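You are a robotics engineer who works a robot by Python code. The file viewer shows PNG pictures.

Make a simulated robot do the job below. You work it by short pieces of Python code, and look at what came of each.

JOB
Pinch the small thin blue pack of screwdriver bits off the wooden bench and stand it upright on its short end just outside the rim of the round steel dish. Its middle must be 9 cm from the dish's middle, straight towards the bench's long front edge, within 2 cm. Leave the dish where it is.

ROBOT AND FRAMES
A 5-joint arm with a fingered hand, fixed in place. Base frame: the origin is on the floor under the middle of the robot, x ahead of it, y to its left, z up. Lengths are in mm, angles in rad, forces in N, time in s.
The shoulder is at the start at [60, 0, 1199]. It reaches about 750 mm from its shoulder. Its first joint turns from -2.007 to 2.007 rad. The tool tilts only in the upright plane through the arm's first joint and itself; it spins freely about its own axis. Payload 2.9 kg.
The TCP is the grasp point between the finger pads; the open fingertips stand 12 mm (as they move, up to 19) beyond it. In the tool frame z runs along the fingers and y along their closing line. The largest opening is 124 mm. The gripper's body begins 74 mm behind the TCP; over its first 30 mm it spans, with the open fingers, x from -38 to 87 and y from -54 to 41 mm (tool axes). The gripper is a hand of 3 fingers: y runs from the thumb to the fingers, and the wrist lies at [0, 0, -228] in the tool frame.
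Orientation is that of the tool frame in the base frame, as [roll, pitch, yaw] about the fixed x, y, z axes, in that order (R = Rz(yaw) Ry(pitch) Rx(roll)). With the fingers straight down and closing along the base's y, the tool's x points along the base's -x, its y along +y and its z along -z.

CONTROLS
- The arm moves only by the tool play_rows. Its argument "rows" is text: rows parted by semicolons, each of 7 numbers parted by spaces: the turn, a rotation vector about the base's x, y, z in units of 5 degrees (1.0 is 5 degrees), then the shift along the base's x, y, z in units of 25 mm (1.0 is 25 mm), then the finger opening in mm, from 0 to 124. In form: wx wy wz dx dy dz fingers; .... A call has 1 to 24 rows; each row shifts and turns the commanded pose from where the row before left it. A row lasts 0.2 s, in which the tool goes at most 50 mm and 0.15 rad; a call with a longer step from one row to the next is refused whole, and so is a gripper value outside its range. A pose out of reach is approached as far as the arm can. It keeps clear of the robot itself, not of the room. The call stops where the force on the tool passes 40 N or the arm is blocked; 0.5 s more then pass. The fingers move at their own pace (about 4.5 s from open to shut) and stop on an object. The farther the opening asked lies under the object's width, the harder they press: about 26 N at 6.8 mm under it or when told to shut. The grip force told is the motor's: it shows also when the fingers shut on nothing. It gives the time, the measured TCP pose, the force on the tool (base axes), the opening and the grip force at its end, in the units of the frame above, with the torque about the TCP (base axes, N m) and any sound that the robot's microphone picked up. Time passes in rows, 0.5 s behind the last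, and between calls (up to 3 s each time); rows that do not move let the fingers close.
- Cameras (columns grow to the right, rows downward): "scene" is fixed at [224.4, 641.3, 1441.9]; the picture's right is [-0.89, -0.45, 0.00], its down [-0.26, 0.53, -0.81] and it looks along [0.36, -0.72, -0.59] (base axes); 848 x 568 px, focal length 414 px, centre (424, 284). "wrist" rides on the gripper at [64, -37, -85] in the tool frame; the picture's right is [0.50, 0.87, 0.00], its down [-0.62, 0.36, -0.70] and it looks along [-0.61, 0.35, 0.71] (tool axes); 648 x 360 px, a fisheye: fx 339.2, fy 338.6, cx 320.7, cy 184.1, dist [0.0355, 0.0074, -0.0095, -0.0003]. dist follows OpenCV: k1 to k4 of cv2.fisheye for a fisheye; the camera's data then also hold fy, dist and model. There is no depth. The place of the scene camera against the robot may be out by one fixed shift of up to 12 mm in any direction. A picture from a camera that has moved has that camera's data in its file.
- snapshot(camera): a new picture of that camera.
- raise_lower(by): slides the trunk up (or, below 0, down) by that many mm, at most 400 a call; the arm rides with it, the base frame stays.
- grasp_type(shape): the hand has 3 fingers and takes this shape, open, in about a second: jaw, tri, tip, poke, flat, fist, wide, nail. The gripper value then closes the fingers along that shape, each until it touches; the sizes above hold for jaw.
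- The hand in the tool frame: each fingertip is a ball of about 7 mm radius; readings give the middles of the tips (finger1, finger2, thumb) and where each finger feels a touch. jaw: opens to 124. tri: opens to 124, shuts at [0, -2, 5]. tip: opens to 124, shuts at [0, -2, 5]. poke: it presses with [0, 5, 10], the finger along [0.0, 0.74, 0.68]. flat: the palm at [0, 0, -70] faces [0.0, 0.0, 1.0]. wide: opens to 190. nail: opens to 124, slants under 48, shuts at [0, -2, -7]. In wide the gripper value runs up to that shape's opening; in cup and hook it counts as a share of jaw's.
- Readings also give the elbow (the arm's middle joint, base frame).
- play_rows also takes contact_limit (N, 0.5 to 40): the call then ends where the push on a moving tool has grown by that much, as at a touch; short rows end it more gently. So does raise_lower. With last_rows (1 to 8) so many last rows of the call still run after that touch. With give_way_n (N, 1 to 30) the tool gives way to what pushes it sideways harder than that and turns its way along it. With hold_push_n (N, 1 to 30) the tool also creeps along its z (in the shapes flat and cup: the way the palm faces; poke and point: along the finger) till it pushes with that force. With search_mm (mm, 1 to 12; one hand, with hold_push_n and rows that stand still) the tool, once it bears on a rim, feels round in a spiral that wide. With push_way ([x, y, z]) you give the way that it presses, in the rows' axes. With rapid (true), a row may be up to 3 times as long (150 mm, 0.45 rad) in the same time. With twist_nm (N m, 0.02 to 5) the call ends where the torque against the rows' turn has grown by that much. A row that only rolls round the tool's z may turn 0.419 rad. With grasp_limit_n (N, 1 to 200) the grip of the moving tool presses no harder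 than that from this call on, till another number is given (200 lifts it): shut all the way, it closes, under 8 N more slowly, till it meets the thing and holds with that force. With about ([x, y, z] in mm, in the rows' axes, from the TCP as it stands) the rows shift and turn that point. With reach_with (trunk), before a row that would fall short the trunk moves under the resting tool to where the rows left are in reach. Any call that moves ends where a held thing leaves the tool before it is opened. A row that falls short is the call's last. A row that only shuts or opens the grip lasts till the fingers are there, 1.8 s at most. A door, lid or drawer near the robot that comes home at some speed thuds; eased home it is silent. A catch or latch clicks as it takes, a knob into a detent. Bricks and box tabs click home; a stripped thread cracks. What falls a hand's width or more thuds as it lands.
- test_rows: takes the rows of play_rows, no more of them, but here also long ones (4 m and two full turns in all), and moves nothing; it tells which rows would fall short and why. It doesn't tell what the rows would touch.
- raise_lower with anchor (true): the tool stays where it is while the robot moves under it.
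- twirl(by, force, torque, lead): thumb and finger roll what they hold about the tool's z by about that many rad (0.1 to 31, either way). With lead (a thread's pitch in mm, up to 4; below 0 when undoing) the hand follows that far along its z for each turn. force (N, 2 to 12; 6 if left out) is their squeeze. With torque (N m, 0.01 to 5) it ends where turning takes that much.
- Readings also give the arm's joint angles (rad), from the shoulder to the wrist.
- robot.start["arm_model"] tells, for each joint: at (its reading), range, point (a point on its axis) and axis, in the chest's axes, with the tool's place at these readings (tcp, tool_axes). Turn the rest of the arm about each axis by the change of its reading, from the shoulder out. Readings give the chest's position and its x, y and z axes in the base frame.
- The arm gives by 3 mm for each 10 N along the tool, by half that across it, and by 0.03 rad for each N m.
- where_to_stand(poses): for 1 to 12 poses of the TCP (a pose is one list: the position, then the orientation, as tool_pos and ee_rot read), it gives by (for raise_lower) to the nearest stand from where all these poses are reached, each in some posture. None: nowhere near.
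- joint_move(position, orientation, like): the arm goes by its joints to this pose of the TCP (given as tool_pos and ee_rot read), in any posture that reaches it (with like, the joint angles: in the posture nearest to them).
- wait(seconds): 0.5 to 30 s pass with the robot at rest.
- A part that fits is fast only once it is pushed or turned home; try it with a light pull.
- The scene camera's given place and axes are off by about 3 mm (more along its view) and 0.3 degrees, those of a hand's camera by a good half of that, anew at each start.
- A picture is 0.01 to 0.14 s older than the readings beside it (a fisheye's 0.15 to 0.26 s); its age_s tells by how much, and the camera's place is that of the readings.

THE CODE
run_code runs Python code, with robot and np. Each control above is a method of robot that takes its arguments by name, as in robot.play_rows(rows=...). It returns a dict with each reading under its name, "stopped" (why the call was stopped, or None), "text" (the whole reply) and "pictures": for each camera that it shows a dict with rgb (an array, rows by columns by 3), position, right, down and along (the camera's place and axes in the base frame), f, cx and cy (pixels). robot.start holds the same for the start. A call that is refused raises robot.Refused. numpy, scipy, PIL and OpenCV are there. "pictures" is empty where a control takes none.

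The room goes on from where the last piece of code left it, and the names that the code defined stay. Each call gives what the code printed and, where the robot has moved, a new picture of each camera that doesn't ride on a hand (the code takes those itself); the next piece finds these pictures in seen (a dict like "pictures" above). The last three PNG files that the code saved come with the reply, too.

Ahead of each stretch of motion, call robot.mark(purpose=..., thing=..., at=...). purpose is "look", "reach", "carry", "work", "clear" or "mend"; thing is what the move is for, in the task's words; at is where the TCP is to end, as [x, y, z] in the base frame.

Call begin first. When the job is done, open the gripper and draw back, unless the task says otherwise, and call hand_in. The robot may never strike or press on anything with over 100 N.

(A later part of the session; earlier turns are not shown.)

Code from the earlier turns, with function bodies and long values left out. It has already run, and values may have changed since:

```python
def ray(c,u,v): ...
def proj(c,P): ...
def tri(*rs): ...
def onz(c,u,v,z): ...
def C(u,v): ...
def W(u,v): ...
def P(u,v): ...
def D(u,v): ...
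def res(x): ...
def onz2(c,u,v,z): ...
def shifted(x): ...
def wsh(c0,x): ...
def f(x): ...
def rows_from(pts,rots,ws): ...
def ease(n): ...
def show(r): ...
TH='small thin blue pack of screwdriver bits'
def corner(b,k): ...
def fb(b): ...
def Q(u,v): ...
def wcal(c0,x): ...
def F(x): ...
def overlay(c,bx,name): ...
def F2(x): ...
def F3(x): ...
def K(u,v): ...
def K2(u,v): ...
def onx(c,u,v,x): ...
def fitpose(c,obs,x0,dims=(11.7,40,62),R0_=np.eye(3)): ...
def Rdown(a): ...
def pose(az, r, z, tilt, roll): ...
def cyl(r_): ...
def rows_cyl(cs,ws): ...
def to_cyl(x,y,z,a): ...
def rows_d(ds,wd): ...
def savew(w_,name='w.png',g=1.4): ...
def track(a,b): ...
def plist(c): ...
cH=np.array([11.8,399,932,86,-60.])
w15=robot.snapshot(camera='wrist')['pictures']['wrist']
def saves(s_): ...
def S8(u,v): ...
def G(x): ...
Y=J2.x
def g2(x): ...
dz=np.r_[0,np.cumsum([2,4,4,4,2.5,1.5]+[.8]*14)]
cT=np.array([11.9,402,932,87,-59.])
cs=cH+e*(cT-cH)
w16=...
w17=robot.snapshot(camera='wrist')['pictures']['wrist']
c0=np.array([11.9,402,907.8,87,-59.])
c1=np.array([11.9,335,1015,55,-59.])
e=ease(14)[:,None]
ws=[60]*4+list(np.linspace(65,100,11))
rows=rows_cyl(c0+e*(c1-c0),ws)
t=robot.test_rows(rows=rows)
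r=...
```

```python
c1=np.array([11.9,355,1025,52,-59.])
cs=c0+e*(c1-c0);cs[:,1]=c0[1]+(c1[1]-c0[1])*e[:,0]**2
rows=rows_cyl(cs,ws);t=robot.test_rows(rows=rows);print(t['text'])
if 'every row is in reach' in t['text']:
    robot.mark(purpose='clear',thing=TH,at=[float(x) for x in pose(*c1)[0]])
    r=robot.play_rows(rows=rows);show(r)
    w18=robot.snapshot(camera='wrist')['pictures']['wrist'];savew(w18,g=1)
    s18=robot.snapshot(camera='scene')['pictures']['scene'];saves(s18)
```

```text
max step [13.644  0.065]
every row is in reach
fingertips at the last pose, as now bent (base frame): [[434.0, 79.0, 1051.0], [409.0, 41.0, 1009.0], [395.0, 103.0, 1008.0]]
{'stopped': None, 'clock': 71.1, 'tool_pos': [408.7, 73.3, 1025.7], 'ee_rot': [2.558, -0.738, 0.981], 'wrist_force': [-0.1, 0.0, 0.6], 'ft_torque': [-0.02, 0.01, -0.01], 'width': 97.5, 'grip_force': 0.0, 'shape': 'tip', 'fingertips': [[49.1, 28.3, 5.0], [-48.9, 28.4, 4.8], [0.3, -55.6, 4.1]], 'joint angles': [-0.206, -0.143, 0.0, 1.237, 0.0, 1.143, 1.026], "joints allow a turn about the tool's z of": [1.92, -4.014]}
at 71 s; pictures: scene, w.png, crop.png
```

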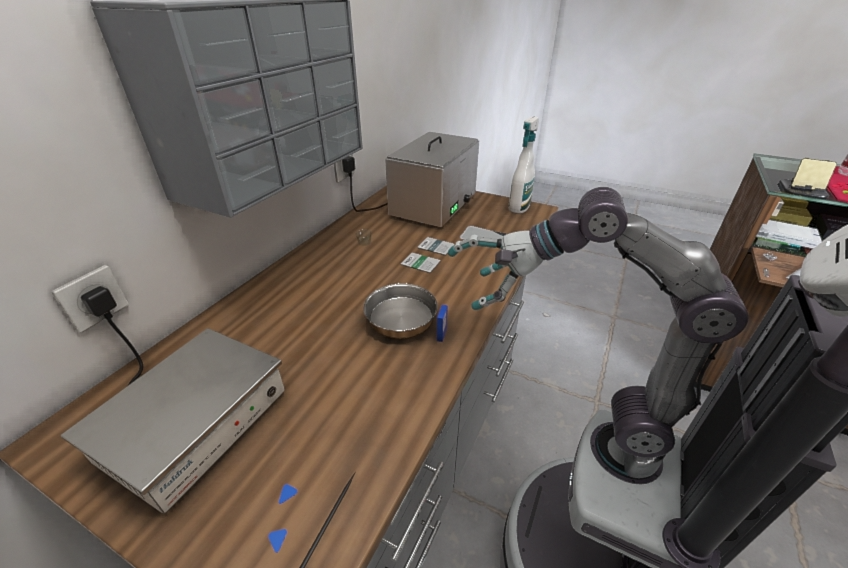

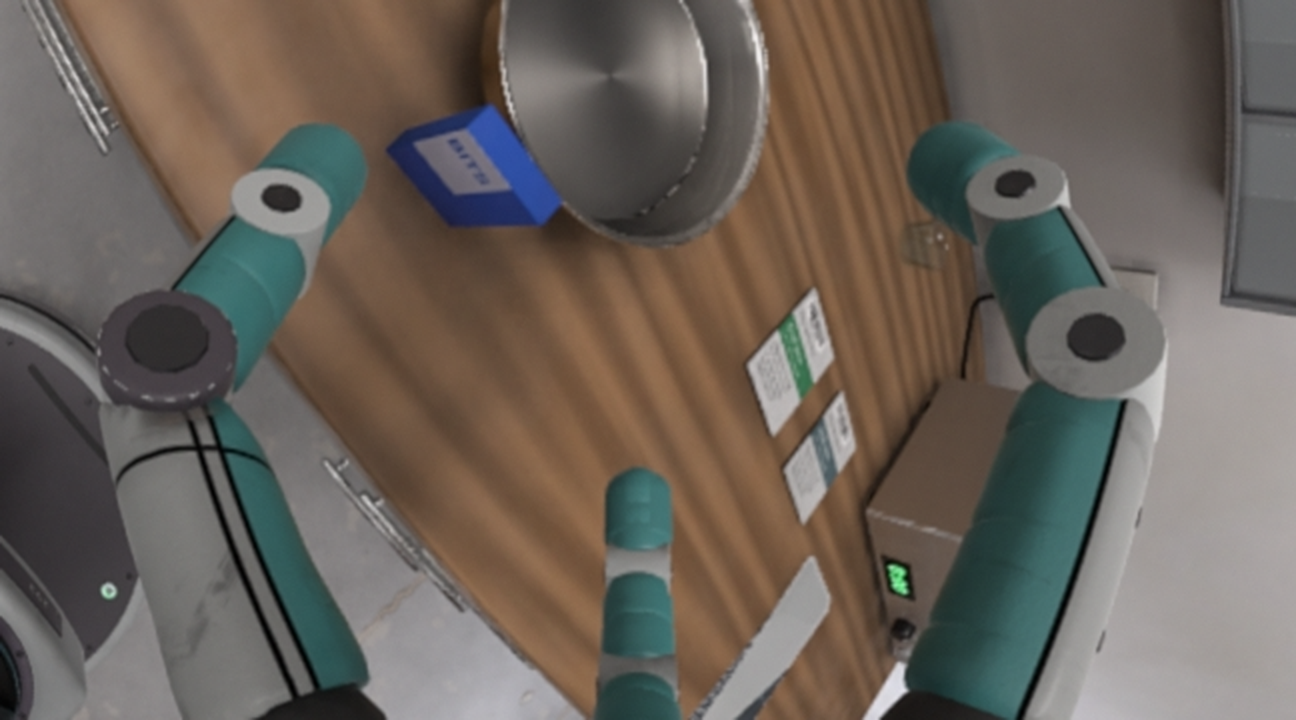

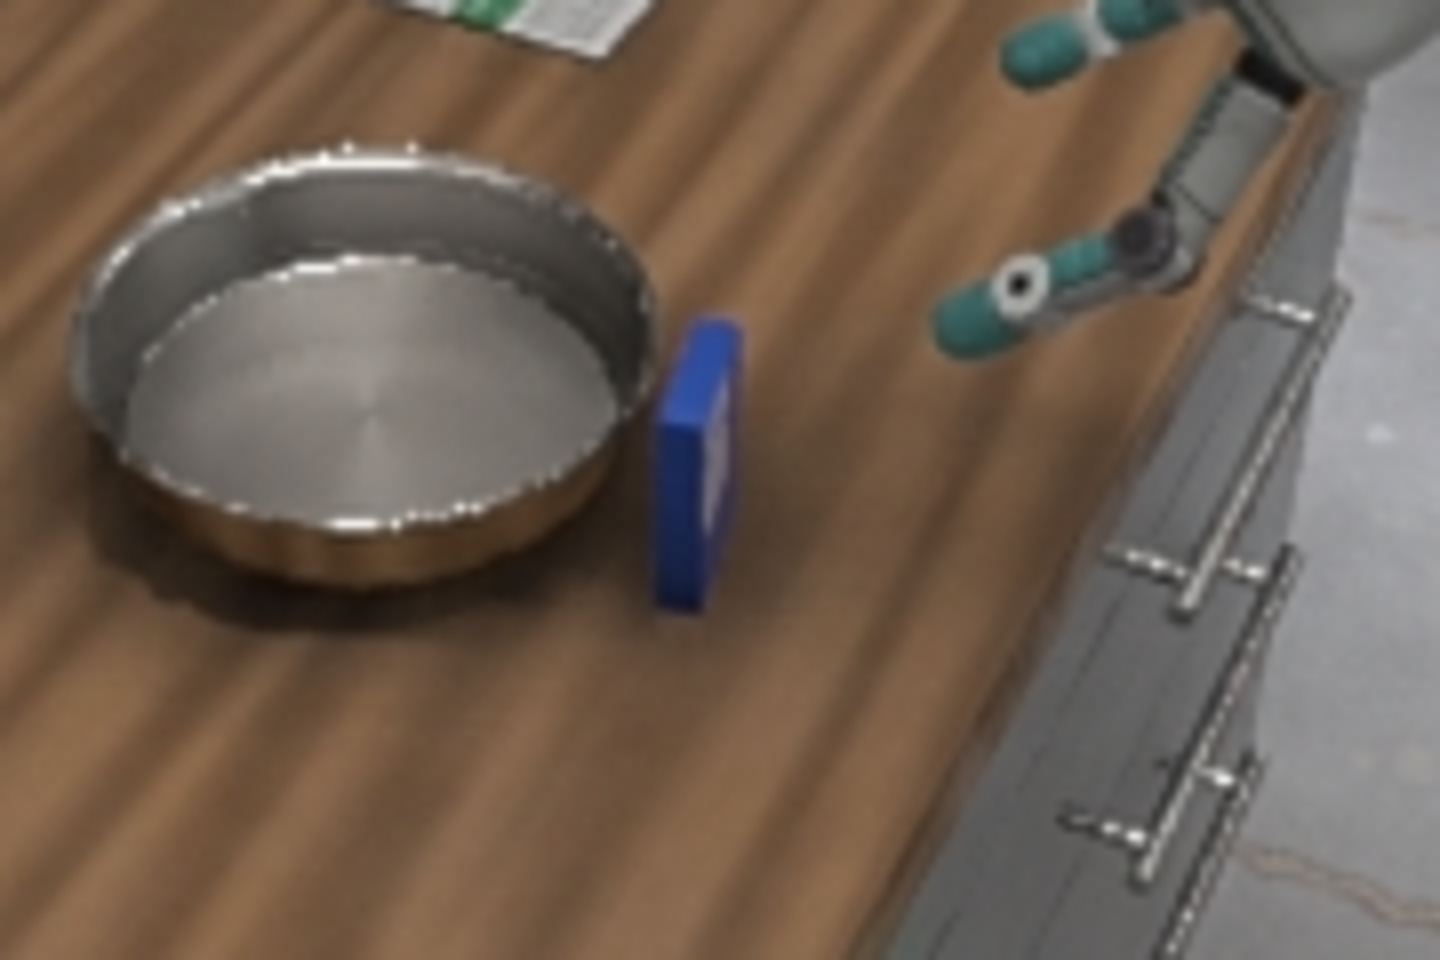

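```python
a=wcal(w18,Y[7:13]);sc=shifted(Y)
dm=tri(ray(a,*W(611,76)),ray(sc,*S8(371,410)));print('dish middle',dm)
T=[tri(ray(a,*W(*p)),ray(sc,*S8(*q))) for p,q in[((492,105),(657,420)),((467,127),(703,428)),((541,226),(744,322)),((563,203),(699,316))]];print(T)
pm=np.mean([t[0] for t in T],0);print('pack top middle',pm,'offset',pm[:2]-dm[0][:2])
print('foot',[onz(a,*W(*p),870) for p in[(387,150),(448,226)]])
print('edge',[onz(a,*W(*p),867) for p in[(60,5),(190,238),(400,505),(585,715)]])
```

```text
dish middle (array([554.2,  80.3, 880.3]), [1.2, 1.2])
[(array([463.3, 101. , 928.2]), [1.2, 1.2]), (array([452.1,  99.2, 928.6]), [1.3, 1.3]), (array([459.3,  60. , 929.5]), [1.3, 1.3]), (array([470.8,  61.6, 928.6]), [1.0, 1.0])]
pack top middle [461.375  80.45  928.725] offset [-92.825   0.15 ]
foot [array([449.1,  99.3, 870. ]), array([456. ,  61.8, 870. ])]
edge [array([374.3, 201.2, 867. ]), array([373.4, 111.6, 867. ]), array([377.3, -18.3, 867. ]), array([ 374.7, -201.7,  867. ])]
at 71 s; pictures: none, as the robot has not moved
```

Request:
hand_in()

```text
Handed in.
```

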